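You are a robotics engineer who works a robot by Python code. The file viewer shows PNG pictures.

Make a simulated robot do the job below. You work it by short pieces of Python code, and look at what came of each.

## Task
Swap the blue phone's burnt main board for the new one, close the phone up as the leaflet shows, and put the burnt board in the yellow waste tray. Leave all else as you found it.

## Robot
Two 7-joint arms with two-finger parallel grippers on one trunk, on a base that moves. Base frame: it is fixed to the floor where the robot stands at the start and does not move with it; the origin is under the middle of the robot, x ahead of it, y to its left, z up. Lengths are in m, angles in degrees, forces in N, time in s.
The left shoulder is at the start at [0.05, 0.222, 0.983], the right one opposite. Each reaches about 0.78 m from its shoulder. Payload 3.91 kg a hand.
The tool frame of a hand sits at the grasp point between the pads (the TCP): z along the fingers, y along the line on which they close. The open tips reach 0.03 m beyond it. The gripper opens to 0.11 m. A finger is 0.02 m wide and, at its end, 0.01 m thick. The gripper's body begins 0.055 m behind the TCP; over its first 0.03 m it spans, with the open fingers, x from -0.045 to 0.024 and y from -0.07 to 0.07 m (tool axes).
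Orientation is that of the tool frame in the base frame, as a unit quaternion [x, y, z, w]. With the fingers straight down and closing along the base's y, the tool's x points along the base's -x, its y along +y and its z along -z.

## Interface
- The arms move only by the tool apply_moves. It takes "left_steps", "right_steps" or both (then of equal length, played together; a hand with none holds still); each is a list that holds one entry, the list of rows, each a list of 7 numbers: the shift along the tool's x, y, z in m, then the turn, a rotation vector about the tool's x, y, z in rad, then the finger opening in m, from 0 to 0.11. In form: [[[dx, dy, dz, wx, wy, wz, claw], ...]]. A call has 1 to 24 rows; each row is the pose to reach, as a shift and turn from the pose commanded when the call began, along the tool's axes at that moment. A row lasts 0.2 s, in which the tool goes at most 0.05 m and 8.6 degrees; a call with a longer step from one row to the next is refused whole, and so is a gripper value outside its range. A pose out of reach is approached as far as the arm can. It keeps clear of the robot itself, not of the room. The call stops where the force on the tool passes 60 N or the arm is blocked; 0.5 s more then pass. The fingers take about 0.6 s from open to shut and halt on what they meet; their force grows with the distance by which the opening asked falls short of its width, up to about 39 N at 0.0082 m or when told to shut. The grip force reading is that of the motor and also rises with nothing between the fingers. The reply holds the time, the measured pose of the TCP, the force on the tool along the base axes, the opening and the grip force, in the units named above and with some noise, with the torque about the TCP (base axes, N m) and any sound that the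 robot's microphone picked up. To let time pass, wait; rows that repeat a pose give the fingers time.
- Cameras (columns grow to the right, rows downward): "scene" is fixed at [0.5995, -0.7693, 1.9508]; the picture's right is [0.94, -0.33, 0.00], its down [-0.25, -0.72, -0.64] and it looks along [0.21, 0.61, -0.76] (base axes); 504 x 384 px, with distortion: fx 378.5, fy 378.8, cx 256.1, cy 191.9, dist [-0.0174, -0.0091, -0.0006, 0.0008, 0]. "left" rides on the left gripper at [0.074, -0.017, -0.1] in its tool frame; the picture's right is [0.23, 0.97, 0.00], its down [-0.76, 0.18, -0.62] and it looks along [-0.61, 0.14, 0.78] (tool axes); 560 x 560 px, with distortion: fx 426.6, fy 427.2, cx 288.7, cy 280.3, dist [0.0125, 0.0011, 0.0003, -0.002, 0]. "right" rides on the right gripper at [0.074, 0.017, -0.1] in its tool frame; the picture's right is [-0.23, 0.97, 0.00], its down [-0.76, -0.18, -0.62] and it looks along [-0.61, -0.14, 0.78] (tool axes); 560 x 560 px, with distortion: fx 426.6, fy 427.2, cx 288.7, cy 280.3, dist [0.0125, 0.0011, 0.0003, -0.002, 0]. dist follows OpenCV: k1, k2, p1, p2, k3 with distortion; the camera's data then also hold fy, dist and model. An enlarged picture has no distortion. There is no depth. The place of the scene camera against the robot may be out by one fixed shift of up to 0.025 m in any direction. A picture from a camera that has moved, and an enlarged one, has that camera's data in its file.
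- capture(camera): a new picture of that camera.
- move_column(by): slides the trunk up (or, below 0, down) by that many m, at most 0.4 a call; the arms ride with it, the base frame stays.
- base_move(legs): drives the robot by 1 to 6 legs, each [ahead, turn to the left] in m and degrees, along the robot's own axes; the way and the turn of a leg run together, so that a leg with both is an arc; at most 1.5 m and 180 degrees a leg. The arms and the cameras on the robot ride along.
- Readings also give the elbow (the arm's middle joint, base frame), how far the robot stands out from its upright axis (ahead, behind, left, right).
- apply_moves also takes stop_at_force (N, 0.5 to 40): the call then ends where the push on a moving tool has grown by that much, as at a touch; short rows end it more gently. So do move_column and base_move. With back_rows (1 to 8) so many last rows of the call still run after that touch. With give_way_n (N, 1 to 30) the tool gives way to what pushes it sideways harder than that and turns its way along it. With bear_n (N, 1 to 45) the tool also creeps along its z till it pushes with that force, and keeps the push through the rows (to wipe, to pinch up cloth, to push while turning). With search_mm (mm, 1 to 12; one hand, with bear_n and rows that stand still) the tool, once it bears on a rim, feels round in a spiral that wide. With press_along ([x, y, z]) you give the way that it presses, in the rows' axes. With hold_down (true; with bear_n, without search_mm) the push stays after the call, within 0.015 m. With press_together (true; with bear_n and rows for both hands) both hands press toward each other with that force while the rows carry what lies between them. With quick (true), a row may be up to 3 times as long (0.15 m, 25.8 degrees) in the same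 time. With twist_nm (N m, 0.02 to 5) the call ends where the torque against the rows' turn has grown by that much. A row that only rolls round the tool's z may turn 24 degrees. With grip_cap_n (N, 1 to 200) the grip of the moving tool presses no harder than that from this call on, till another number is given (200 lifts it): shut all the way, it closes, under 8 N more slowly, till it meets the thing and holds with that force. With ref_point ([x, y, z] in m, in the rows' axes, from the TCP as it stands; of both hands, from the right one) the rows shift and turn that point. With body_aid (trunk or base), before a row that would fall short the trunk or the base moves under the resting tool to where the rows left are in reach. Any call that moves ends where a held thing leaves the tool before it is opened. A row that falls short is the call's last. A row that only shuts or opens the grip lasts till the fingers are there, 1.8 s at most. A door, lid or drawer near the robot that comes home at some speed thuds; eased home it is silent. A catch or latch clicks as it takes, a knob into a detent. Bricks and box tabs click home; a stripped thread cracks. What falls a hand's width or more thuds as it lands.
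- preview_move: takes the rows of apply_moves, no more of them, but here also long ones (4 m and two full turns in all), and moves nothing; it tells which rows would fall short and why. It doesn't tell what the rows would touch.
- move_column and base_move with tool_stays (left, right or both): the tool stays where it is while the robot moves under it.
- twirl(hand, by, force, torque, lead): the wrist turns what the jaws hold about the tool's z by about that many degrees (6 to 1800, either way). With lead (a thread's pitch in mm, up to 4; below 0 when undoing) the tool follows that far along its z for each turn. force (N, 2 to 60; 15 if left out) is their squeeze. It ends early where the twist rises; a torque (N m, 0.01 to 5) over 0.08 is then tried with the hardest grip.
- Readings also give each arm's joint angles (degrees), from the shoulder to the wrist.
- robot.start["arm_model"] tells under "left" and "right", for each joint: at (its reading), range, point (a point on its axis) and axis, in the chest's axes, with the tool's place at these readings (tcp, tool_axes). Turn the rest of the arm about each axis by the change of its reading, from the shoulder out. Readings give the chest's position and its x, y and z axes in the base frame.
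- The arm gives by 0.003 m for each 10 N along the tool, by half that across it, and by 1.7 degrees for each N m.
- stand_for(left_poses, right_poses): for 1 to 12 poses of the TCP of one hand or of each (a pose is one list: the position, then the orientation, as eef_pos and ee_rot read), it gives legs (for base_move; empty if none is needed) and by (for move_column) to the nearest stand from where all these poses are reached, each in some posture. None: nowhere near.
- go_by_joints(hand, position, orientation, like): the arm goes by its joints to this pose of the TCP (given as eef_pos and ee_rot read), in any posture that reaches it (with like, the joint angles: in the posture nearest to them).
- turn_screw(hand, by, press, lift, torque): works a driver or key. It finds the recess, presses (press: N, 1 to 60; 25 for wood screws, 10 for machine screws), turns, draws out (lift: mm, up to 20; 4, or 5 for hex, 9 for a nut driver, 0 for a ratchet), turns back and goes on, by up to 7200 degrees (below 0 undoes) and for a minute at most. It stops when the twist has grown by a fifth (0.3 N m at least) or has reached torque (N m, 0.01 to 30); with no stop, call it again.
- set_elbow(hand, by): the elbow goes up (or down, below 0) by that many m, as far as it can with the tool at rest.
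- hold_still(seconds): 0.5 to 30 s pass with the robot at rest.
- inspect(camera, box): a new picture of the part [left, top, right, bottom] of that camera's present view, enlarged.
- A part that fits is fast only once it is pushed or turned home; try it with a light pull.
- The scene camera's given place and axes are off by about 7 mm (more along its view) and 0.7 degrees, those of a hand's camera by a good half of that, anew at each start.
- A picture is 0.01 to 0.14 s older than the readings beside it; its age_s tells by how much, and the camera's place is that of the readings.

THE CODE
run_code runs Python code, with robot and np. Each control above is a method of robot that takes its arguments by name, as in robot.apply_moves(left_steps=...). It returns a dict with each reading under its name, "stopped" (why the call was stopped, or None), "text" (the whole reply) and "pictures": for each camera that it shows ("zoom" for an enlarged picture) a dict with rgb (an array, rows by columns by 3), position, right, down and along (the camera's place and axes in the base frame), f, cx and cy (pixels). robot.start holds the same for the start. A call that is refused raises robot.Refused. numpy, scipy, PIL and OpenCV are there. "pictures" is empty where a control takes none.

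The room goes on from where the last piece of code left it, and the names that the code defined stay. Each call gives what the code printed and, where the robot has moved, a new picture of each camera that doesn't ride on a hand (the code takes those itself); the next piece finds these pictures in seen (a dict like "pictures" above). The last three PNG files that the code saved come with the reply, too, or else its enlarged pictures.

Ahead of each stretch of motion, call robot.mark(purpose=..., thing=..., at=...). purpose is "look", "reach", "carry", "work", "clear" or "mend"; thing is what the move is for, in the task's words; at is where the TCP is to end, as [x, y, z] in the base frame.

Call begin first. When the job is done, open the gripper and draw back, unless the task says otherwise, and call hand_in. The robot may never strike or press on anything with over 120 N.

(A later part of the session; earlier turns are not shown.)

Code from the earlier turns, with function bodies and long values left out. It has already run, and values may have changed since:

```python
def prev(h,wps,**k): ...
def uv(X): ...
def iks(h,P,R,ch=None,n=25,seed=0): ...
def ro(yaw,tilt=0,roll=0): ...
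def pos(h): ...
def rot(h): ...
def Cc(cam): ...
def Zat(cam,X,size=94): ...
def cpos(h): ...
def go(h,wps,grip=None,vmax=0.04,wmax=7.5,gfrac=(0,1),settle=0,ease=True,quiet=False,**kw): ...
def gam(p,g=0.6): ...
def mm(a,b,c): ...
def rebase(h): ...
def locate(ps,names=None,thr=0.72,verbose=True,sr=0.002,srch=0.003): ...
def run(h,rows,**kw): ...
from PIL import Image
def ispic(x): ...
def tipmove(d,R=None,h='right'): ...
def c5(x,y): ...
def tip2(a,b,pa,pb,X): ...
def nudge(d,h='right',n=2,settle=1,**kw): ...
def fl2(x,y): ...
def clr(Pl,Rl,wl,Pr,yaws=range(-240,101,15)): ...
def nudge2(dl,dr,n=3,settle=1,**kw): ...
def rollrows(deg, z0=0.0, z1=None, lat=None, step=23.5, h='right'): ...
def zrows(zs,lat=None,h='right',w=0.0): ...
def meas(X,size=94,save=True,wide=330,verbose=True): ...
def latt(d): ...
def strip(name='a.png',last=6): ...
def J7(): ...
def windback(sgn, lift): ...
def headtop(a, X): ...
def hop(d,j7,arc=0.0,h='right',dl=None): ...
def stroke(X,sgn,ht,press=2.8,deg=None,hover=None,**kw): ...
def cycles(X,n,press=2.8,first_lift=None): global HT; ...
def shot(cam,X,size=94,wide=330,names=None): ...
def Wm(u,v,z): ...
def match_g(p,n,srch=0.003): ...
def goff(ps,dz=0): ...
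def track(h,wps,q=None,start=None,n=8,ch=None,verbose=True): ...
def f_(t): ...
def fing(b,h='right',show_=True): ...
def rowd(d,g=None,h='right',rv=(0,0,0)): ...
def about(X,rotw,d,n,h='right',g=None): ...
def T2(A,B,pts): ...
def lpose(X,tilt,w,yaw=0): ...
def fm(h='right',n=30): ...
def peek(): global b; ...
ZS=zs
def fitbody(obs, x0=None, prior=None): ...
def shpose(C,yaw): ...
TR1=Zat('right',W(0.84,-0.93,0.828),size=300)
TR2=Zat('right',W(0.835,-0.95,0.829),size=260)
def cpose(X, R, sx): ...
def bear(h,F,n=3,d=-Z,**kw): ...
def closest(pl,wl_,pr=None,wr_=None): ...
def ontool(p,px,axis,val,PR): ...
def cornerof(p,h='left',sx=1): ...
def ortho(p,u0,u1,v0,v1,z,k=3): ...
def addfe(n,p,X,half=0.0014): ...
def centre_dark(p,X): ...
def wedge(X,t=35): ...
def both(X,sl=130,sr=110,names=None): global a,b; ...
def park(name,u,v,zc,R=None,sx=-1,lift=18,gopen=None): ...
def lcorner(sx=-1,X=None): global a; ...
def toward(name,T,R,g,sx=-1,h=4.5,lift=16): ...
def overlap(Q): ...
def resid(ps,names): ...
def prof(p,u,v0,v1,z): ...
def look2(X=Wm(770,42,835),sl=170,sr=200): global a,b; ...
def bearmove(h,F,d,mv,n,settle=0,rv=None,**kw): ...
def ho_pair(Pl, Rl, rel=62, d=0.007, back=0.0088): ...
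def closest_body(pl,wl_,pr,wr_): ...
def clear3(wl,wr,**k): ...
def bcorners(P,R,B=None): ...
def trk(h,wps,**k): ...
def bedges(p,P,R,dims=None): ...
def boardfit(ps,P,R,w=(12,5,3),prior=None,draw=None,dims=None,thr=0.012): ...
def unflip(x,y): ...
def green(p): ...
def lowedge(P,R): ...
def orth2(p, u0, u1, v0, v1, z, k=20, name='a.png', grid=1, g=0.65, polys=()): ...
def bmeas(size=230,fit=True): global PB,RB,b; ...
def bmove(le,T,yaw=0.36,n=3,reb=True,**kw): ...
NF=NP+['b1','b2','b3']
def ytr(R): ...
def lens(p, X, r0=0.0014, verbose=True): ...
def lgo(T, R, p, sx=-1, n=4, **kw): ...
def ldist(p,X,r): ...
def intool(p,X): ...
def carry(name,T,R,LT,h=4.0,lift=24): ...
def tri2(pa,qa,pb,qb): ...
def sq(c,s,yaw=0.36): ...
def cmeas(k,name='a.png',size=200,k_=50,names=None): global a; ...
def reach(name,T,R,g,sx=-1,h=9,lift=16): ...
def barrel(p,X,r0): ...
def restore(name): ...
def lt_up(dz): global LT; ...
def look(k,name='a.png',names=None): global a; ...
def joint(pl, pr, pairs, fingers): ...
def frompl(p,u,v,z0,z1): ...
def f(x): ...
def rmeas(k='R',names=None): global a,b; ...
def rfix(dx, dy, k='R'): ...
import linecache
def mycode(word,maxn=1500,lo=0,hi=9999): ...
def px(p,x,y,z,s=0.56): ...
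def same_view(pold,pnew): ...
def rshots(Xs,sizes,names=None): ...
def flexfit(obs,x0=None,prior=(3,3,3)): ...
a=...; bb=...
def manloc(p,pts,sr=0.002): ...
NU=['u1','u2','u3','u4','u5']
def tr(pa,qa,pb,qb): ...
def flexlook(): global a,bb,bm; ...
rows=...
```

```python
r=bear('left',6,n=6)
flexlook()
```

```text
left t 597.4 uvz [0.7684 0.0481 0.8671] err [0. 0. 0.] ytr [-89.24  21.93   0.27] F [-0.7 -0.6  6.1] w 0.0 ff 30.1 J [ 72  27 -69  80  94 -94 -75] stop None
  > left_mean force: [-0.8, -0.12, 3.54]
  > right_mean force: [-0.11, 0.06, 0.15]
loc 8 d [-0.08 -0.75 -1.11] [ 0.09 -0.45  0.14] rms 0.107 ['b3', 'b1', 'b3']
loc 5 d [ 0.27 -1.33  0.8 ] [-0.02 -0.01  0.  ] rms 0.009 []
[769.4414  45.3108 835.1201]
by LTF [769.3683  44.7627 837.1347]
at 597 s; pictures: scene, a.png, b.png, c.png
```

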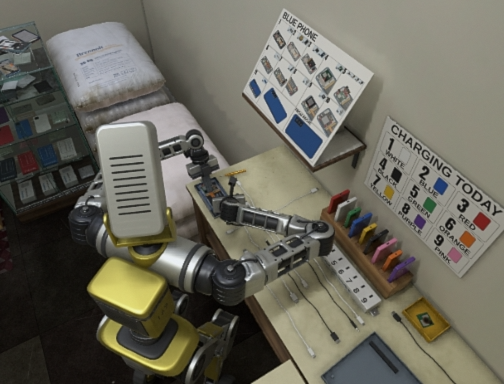

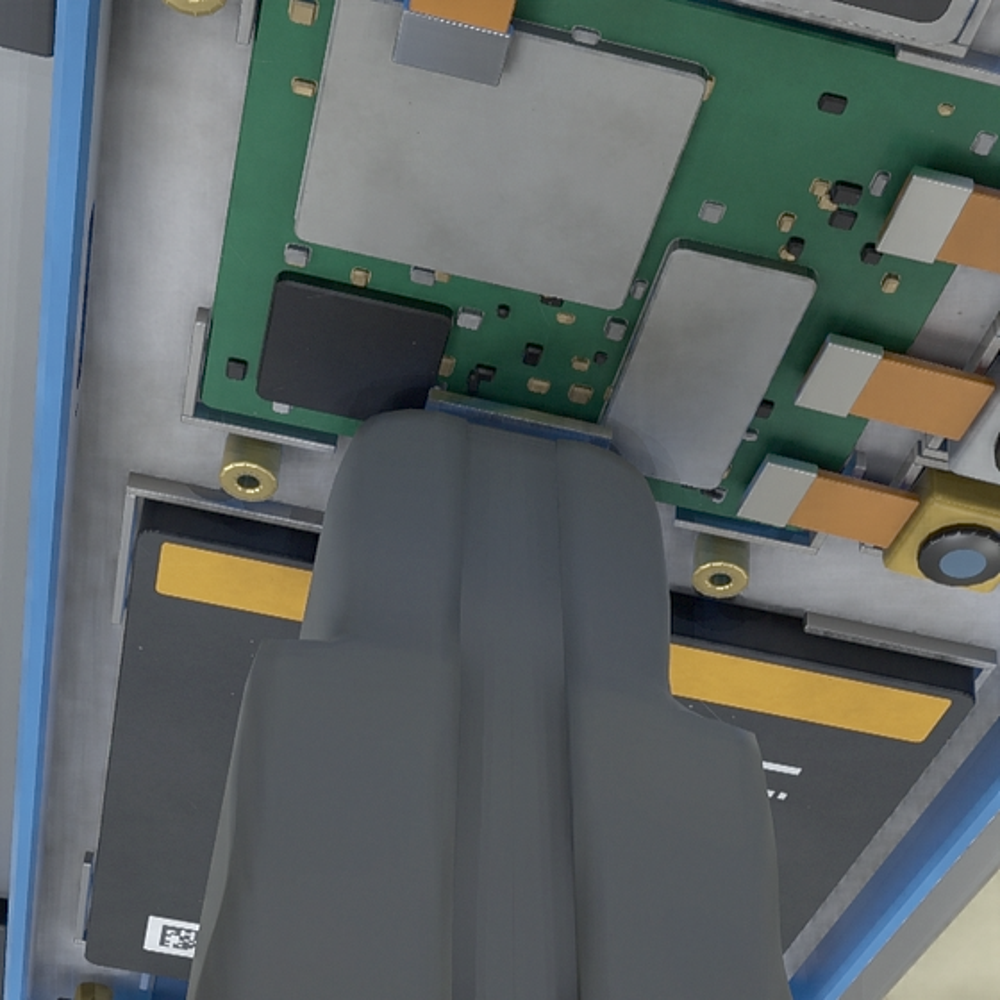

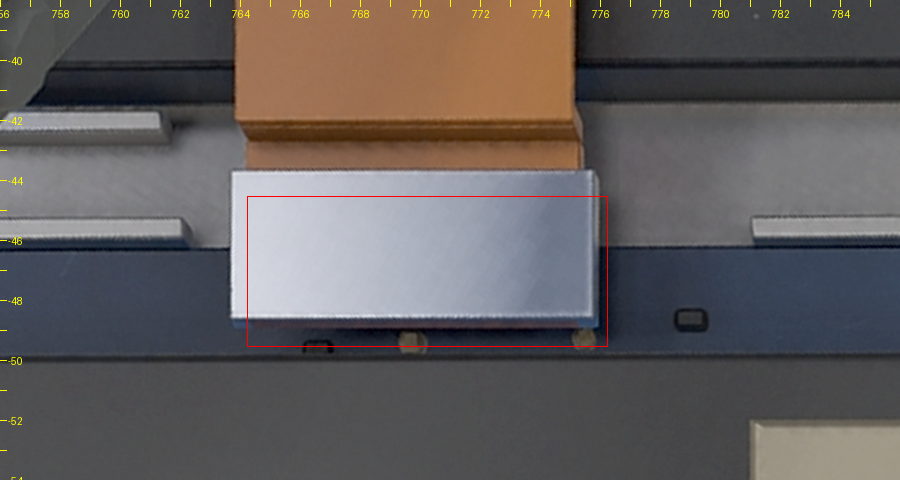

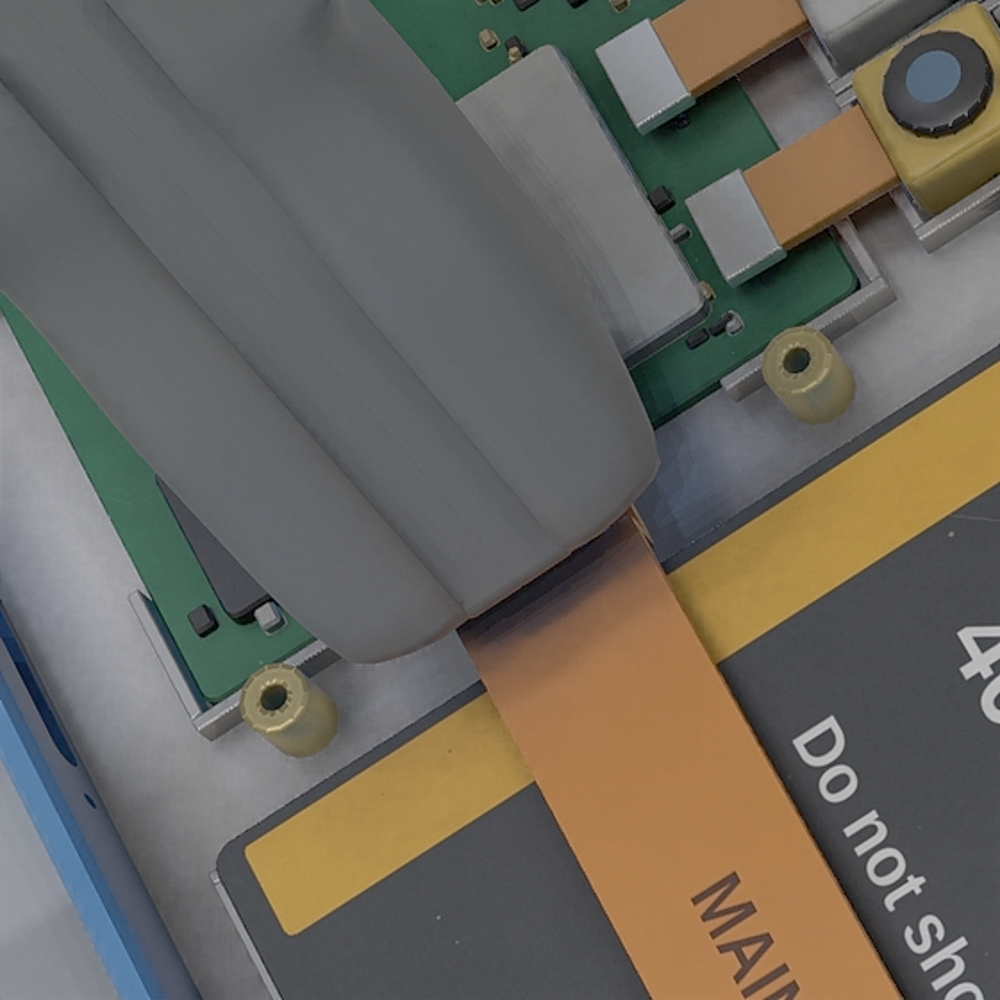

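```python
rebase('left'); p0=pos('left')
wl=[(p0+mm(0,-1,11),None,0.008),(p0+mm(0.2,-25,13),None,0.025),(p0+mm(0.4,-45,10),None,0.015)]
prev('left',wl); clear3(wl+[(p0+mm(0.4,-45,2),None)],[(cpos('right'),None)])
closest((p0+mm(0.4,-45,2),rot('left')),0.0)
```

```text
4 every row is in reach
4 [54, 34, 14, 15]
min 0.0147 L [-10.   2.   2.] R [ 10. -41.  30.]
at 597 s; pictures: scene
```

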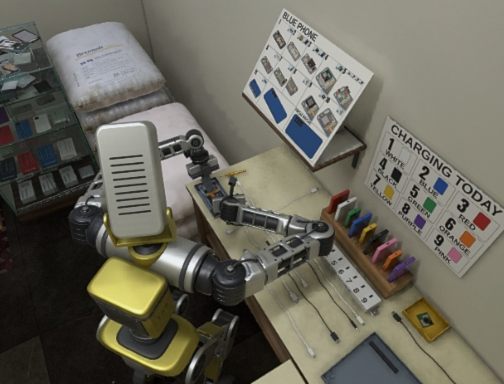

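```python
robot.mark(purpose='work',thing='flex cable, pressed at its middle',at=[float(x) for x in p0+mm(0.4,-45,2)])
go('left',wl,settle=1)
def flexlook2():
    global a,bb
    a=shot('left',Wm(769.6,30,837),size=240,wide=400,names=NF)
    Image.fromarray(gam(a[0],0.7)['rgb']).resize((1000,1000),Image.BICUBIC).save('a.png')
    bb=locate([Zat('right',Wm(770,-47,836),size=94)],names=NU)
    orth2(bb[0],756,786,-54,-38,835.5,k=30,name='b.png',g=0.7,polys=[([(764.25,-44.55),(776.25,-44.55),(776.25,-49.55),(764.25,-49.55)],'red')])
    print(cornerof(a[0],'left',1))
flexlook2()
```

```text
left t 598.7 uvz [0.7698 0.0031 0.8738] err [ 1.   0.  -3.3] ytr [-89.22  21.8    0.12] F [-0.4  0.4  1.3] w 0.0 ff 30.3 J [ 72  25 -69  86  93 -93 -67] stop None
loc 5 d [-0.27 -1.41 -0.5 ] [ 0.03 -0.01 -0.03] rms 0.158 ['p2', 'b3']
loc 5 d [ 0.2  -1.33  0.81] [-0.02 -0.    0.01] rms 0.01 []
[769.549   -0.2833 842.2621]
at 599 s; pictures: scene, a.png, b.png
```

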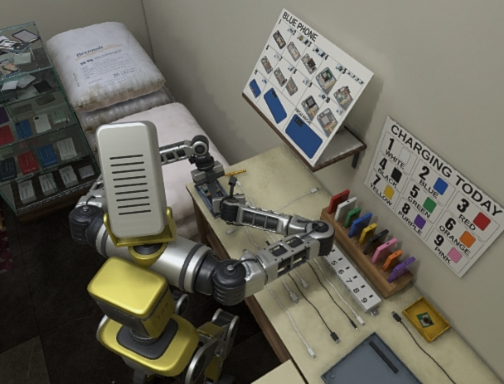

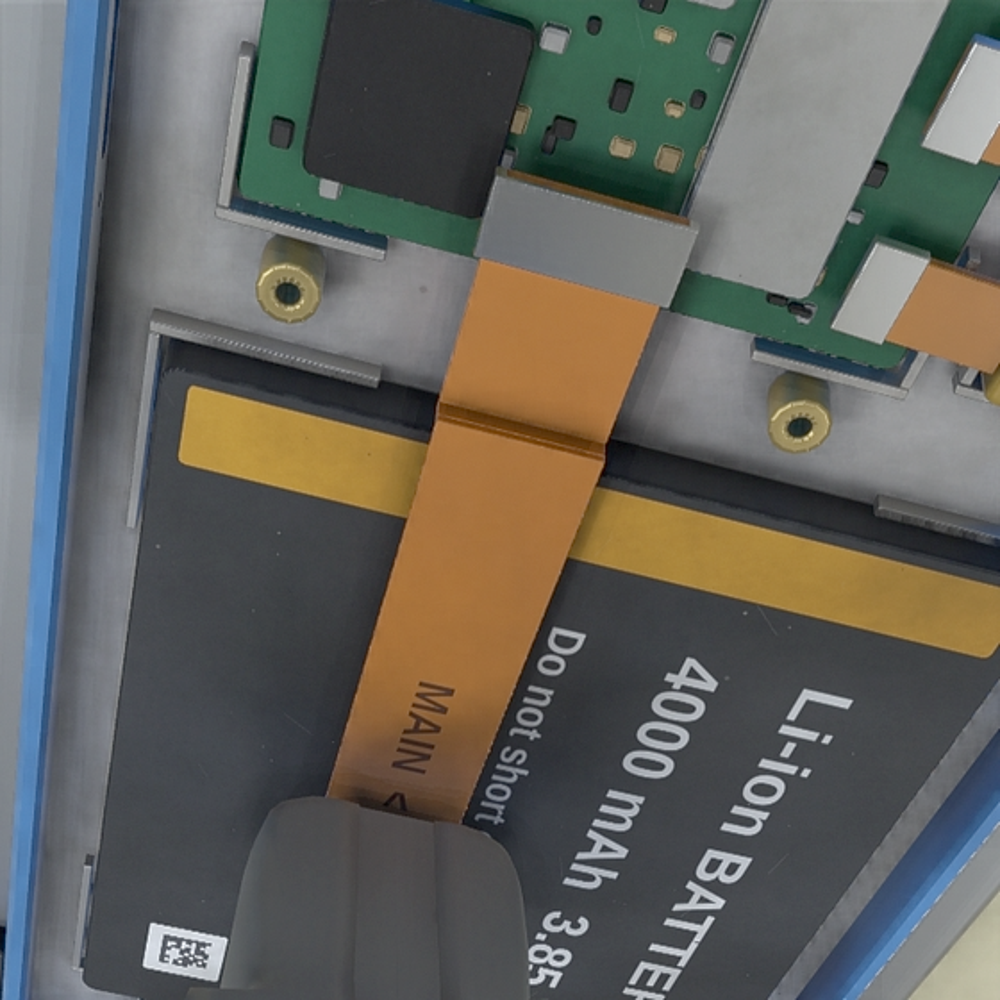

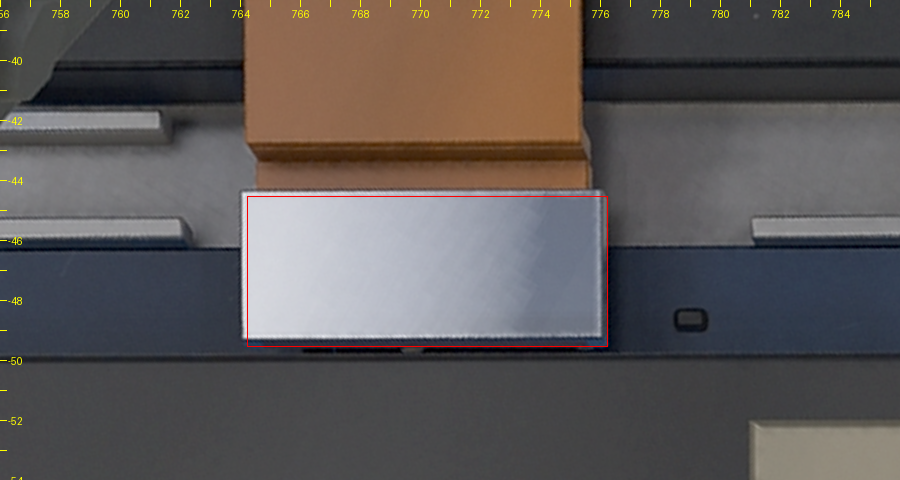

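```python
r=bear('left',7,n=7)
flexlook2()
```

```text
left t 600.3 uvz [0.769  0.0036 0.8677] err [0. 0. 0.] ytr [-89.25  21.84   0.26] F [-1.4  0.3  7.5] w 0.0 ff 31.0 J [ 72  25 -70  86  92 -92 -67] stop None
  > left_mean force: [-0.8, 0.16, 4.57]
  > right_mean force: [0.09, 0.07, 0.06]
  > heard: snap
loc 6 d [ 0.49 -2.45  0.03] [ 0.14 -0.07 -0.17] rms 0.138 ['b3', 'p2', 'b3']
loc 5 d [ 0.17 -1.26  0.58] [-0.02 -0.01  0.01] rms 0.019 []
[769.5251  -0.7763 836.5372]
at 600 s; pictures: scene, a.png, b.png
```

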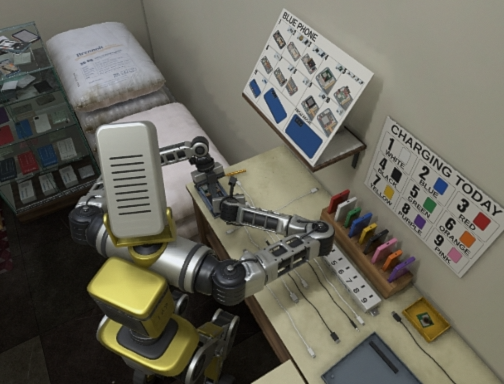

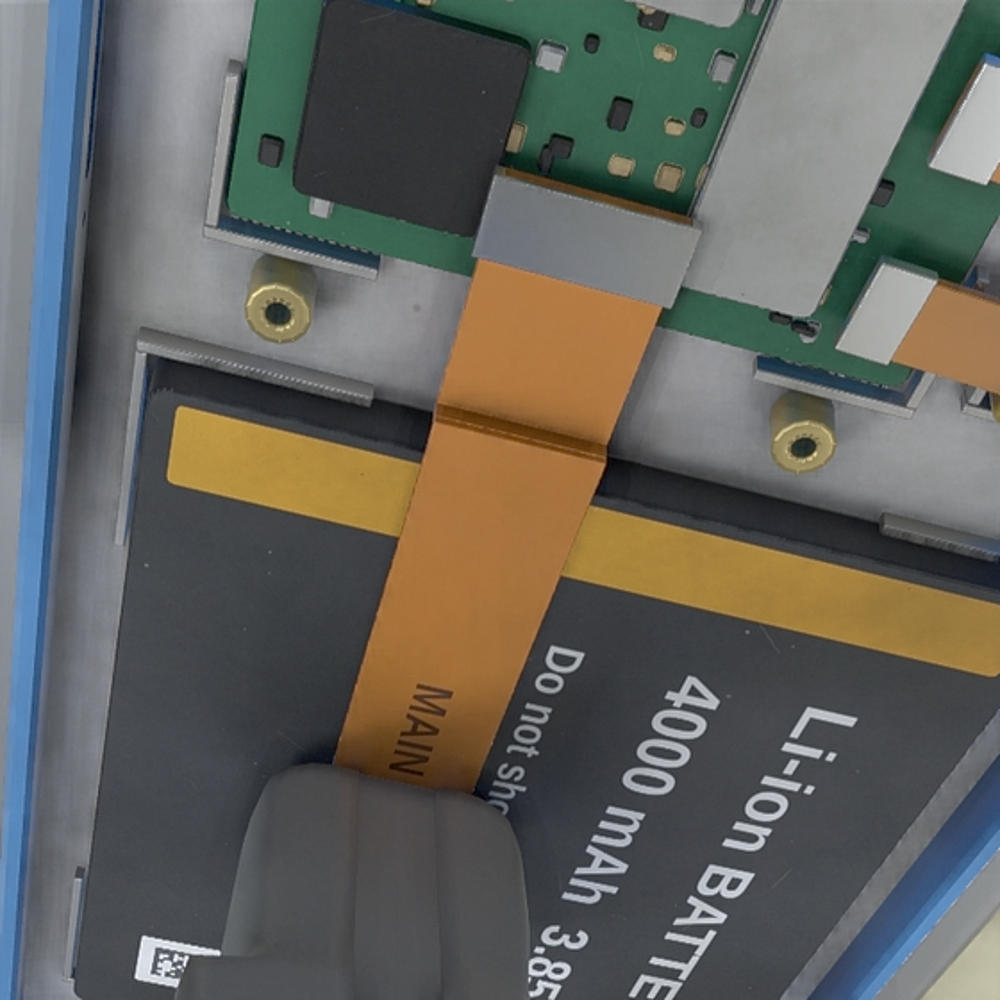

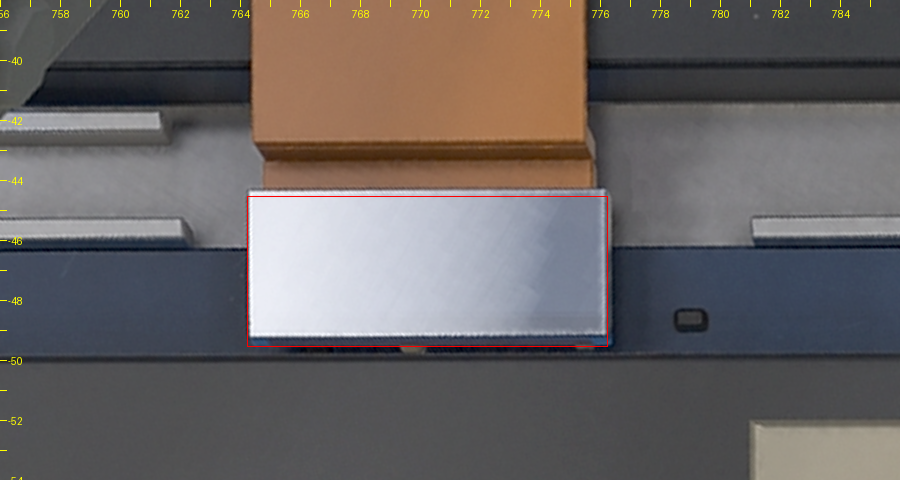

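```python
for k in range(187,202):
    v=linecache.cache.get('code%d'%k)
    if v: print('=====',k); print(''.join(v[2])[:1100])
Image.fromarray(gam(ZS,0.65)['rgb']).resize((1000,1000),Image.BICUBIC).save('a.png')
Image.fromarray(gam(TR2,0.65)['rgb']).resize((1000,1000),Image.BICUBIC).save('b.png')
Image.fromarray(gam(TR1,0.65)['rgb']).resize((1000,1000),Image.BICUBIC).save('c.png')
```

```text
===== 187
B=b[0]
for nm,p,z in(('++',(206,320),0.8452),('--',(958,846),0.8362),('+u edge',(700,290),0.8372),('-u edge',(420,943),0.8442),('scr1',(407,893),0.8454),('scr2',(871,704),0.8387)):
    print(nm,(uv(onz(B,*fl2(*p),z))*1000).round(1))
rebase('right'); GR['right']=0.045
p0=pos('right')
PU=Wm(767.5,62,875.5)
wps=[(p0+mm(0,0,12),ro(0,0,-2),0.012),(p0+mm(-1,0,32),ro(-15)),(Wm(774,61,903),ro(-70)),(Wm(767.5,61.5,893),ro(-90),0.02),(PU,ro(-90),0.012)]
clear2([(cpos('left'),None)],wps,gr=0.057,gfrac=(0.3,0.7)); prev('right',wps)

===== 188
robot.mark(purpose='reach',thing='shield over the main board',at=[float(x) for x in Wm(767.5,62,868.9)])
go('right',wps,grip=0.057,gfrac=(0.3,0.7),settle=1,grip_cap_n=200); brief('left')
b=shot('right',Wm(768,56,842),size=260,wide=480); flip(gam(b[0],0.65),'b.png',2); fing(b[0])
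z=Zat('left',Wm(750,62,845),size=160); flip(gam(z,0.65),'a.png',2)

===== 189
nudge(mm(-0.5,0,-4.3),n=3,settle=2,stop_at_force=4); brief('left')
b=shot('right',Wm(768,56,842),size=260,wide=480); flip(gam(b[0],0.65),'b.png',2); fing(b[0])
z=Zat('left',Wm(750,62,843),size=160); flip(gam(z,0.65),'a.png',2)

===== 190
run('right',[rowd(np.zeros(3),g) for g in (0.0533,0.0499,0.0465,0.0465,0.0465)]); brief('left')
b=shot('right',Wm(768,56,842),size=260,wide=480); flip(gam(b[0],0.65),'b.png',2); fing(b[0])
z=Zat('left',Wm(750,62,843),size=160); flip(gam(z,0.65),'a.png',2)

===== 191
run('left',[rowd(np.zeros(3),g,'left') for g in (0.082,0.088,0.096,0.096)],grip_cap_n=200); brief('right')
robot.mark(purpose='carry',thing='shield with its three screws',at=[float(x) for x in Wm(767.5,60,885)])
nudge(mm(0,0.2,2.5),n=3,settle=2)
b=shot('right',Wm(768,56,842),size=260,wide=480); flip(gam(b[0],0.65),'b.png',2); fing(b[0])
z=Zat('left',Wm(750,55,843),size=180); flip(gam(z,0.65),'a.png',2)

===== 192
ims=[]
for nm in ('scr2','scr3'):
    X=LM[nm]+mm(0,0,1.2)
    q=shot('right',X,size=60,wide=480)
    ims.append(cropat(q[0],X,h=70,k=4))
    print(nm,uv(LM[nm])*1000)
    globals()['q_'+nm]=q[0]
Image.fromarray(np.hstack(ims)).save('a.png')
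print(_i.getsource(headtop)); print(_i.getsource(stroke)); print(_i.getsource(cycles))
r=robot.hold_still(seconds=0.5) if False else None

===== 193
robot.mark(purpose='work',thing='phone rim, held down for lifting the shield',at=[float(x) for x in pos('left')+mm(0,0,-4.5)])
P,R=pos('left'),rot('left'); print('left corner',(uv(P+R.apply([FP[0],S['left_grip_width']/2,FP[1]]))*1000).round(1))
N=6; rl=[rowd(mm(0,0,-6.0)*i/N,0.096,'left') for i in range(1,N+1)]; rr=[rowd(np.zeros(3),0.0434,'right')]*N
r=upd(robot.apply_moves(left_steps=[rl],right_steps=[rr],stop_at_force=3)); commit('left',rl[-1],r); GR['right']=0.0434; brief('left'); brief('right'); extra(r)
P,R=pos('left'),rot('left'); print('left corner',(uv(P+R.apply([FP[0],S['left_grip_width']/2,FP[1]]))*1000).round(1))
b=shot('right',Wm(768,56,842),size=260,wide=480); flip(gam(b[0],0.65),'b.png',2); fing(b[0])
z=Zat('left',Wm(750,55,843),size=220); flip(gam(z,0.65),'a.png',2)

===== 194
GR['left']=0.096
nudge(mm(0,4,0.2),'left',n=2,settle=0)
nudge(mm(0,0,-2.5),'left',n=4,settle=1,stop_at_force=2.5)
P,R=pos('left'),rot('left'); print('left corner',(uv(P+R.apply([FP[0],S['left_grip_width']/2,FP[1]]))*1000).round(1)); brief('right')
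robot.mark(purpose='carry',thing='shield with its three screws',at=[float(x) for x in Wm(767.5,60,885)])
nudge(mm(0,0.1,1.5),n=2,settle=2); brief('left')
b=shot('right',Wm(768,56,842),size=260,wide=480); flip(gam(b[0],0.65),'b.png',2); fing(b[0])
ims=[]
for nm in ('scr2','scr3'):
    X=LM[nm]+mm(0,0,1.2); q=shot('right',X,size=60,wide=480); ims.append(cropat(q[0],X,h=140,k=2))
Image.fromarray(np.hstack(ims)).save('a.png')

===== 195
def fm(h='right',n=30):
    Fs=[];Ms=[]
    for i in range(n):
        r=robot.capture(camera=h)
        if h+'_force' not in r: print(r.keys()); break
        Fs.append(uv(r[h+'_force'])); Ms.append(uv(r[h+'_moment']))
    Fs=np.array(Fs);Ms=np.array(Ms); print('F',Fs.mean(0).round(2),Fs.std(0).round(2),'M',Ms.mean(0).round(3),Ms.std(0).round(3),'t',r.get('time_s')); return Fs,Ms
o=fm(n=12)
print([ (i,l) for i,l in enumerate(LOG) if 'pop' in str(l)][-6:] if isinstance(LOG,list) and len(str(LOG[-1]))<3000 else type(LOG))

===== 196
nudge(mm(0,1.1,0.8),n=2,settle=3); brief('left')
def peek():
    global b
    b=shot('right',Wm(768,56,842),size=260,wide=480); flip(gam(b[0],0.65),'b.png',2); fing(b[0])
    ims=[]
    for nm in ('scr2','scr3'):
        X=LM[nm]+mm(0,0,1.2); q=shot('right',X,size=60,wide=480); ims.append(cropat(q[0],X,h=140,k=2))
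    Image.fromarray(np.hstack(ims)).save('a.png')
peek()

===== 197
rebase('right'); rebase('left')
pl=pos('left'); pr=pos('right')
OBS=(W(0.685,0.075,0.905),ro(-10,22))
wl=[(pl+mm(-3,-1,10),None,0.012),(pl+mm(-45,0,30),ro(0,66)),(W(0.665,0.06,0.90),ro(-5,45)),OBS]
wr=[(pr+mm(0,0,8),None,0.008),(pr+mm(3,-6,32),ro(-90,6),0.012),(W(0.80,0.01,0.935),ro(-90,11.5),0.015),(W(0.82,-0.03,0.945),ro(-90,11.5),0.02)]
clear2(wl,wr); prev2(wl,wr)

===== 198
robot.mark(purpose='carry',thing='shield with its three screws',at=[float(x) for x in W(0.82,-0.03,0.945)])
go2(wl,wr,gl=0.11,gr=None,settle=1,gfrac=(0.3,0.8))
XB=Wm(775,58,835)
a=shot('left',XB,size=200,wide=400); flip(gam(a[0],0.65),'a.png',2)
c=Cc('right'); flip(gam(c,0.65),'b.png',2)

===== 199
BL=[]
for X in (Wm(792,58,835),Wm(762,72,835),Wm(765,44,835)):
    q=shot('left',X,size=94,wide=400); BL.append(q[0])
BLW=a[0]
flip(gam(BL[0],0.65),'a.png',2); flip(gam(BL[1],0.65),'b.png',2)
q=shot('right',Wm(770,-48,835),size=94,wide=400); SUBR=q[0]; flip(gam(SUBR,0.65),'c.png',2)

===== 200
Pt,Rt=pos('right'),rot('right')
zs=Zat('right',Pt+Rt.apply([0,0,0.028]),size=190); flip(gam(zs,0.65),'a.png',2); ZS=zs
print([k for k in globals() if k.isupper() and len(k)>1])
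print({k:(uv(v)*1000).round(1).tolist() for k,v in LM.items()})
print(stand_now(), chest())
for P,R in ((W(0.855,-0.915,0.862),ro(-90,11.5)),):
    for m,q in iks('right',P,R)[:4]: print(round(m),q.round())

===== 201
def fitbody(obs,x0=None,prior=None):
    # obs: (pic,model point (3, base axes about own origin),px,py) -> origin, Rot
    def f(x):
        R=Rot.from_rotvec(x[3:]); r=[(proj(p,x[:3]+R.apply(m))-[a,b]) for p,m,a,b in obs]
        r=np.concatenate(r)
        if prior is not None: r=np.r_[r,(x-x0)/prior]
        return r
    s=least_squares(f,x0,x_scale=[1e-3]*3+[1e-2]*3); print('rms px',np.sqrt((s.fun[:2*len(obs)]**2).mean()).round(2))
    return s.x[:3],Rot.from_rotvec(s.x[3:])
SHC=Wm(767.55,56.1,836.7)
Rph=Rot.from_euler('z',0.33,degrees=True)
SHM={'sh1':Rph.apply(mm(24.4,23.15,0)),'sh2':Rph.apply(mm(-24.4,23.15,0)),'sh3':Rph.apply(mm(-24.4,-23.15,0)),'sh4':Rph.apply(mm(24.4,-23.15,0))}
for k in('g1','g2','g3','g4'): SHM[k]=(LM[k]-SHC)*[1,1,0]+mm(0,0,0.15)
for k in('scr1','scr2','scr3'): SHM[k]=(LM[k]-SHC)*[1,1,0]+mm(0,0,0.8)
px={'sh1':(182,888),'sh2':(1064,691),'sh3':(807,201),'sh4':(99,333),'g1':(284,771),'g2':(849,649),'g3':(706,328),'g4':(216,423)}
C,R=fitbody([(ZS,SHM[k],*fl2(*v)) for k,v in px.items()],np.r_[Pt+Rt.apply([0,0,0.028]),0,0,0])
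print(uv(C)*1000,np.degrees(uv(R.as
at 600 s; pictures: a.png, b.png, c.png
```

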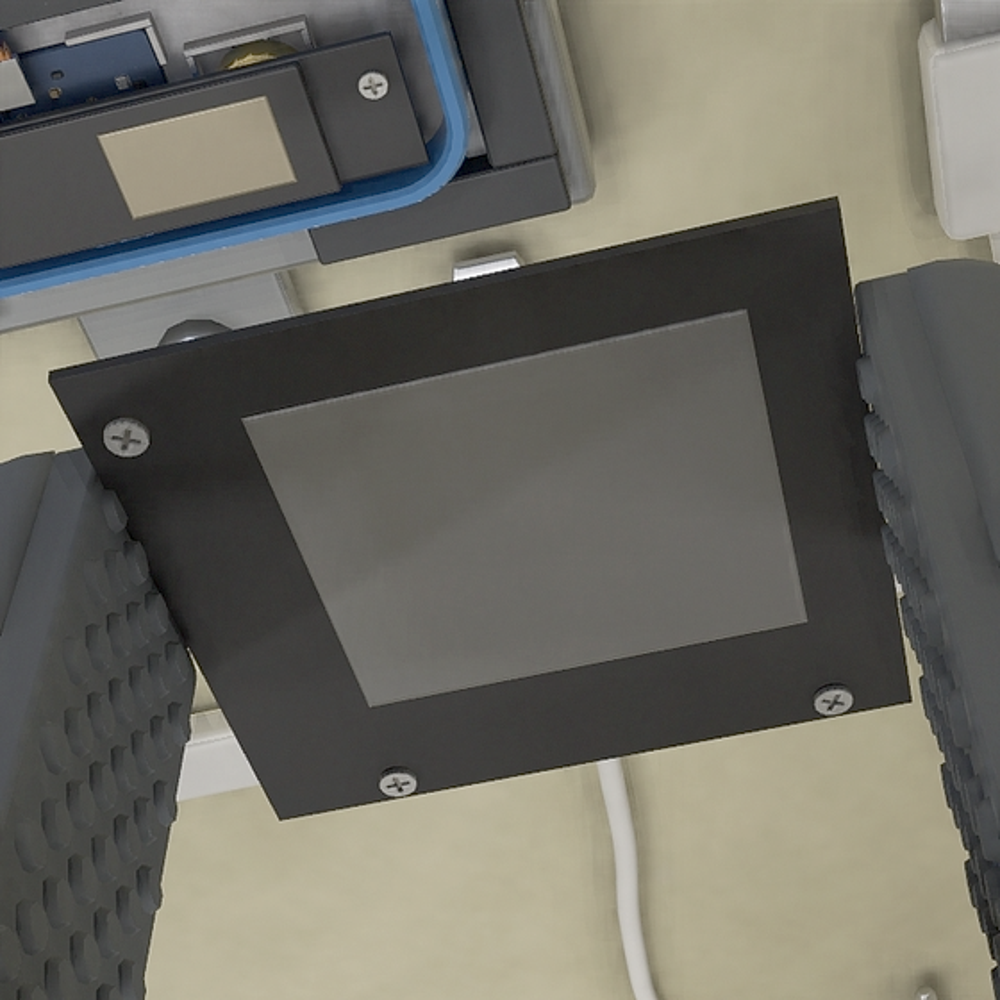

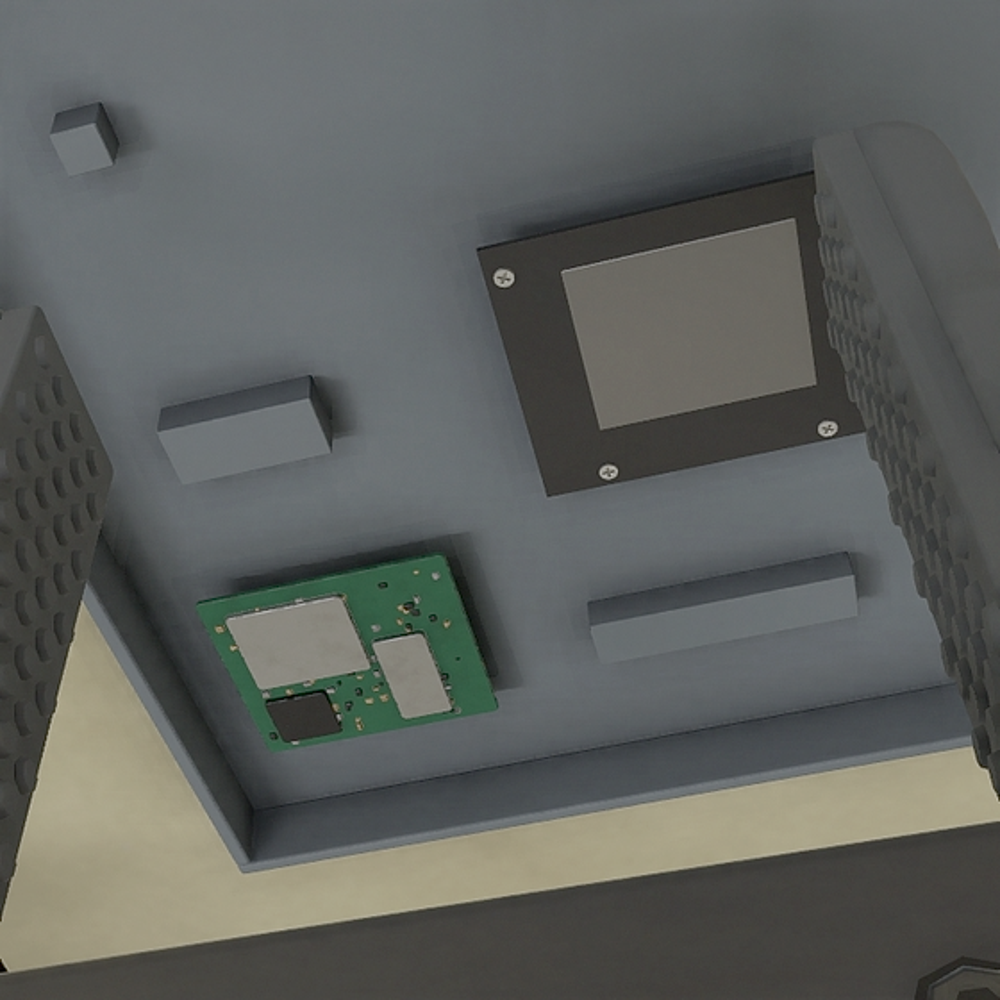

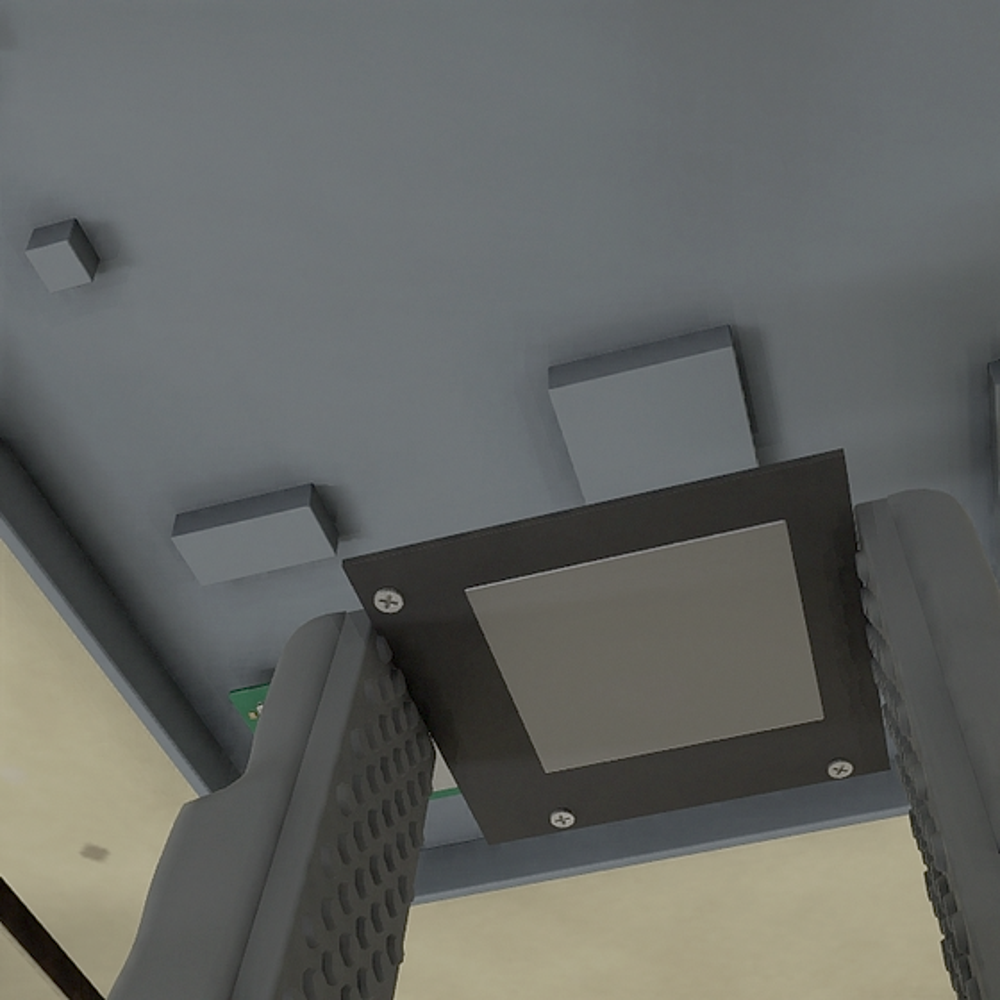

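```python
RS_HOME=(Wm(785.5,56.2,866.2),ro(-180+0.36,0))
for nm,P,R in(('home',)+RS_HOME,('ped',Wm(864+18*np.cos(np.radians(5.1)),-924+18*np.sin(np.radians(5.1)),858.5),ro(-180+5.1,0))):
    for m,q in iks('right',P,R)[:3]: print(nm,round(m),q.round())
for P,R in((Wm(755,170,868),ro(-90,22)),(Wm(745,165,870),ro(-80,22)),(Wm(735,160,872),ro(-70,20))):
    closest((P,R),0.03,RS_HOME,0.047); print(uv(P+R.apply([0.074,-0.017,-0.1]))*1000); track('left',[(P,R)])
```

```text
home 16 [ 81.  -7. -80.  56.  76. -95. -81.]
home 16 [  80.   -7.  -78.   56. -105.   96.   98.]
home 16 [  80.   -7.  -77.   56. -106.   96.   98.]
ped 40 [121.  73.  88.  51.  65.  75. -89.]
ped 39 [ 117.   73.   89.   51. -112.  -76.   91.]
ped 39 [117.  73.  89.  51.  68.  76. -89.]
min 0.025 L [-45.  15. -60.] R [-12. -70. -77.]
[738.     276.0723 932.9975]
left [0.755 0.17  0.868] J [  76   30  -68   59   94 -100  -98] err 0.0 elb [0.48 0.17 1.02] wr [0.75 0.24 1.04]
min 0.0227 L [-45.  15. -60.] R [-24. -70. -77.]
[709.839  266.5088 934.9975]
left [0.745 0.165 0.87 ] J [ 74  35 -66  68  94 -96 -85] err 0.0 elb [0.45 0.18 1.01] wr [0.73 0.24 1.05]
min 0.0192 L [-45.  15. -60.] R [-24. -70. -77.]
[683.5443 251.6687 940.6598]
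left [0.735 0.16  0.872] J [ 72  39 -66  77  93 -93 -71] err 0.0 elb [0.43 0.19 1.01] wr [0.71 0.22 1.05]
at 600 s; pictures: none, as the robot has not moved
```

```python
rebase('left'); p0=pos('left'); LOBS=(Wm(758,168,874),ro(-90,20))
wl=[(p0+mm(0,3,14),None,0.012),(p0+mm(-3,45,26),None,0.035),(Wm(760,130,888),LOBS[1],0.04),LOBS]
r=prev('left',wl); assert 'every row is in reach' in r['text']
robot.mark(purpose='clear',thing='flex cable',at=[float(x) for x in LOBS[0]])
go('left',wl,grip=0.05,gfrac=(0.3,0.9),settle=1)
c=Cc('left'); Image.fromarray(gam(c,0.7)['rgb']).resize((1120,1120),Image.BICUBIC).save('a.png')
bb=rshots([Wm(770,55,836),Wm(790,55,835),Wm(755,55,835)],[200,100,100])
Image.fromarray(gam(bb[0],0.7)['rgb']).resize((1000,1000),Image.BICUBIC).save('b.png')
a=shot('left',Wm(768,56,836),size=140,wide=260,names=NF)
Image.fromarray(gam(a[0],0.7)['rgb']).resize((1000,1000),Image.BICUBIC).save('c.png')
```

```text
6 every row is in reach
left t 602.0 uvz [0.7572 0.1664 0.8716] err [-0.8 -1.6 -2.4] ytr [-90.22  20.23  -0.21] F [-0.6  0.4  0.4] w 0.0501 ff 0.0 J [  76   29  -67   60   91 -100  -96] stop None
loc 8 d [ 1.19 -1.58  0.83] [-0.02  0.28  0.16] rms 0.117 ['p3', 'p3', 'b3']
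loc 2 d [ 1.07 -0.05 -0.3 ] [0.01 0.01 0.04] rms 0.005 []
at 602 s; pictures: scene, a.png, b.png, c.png
```

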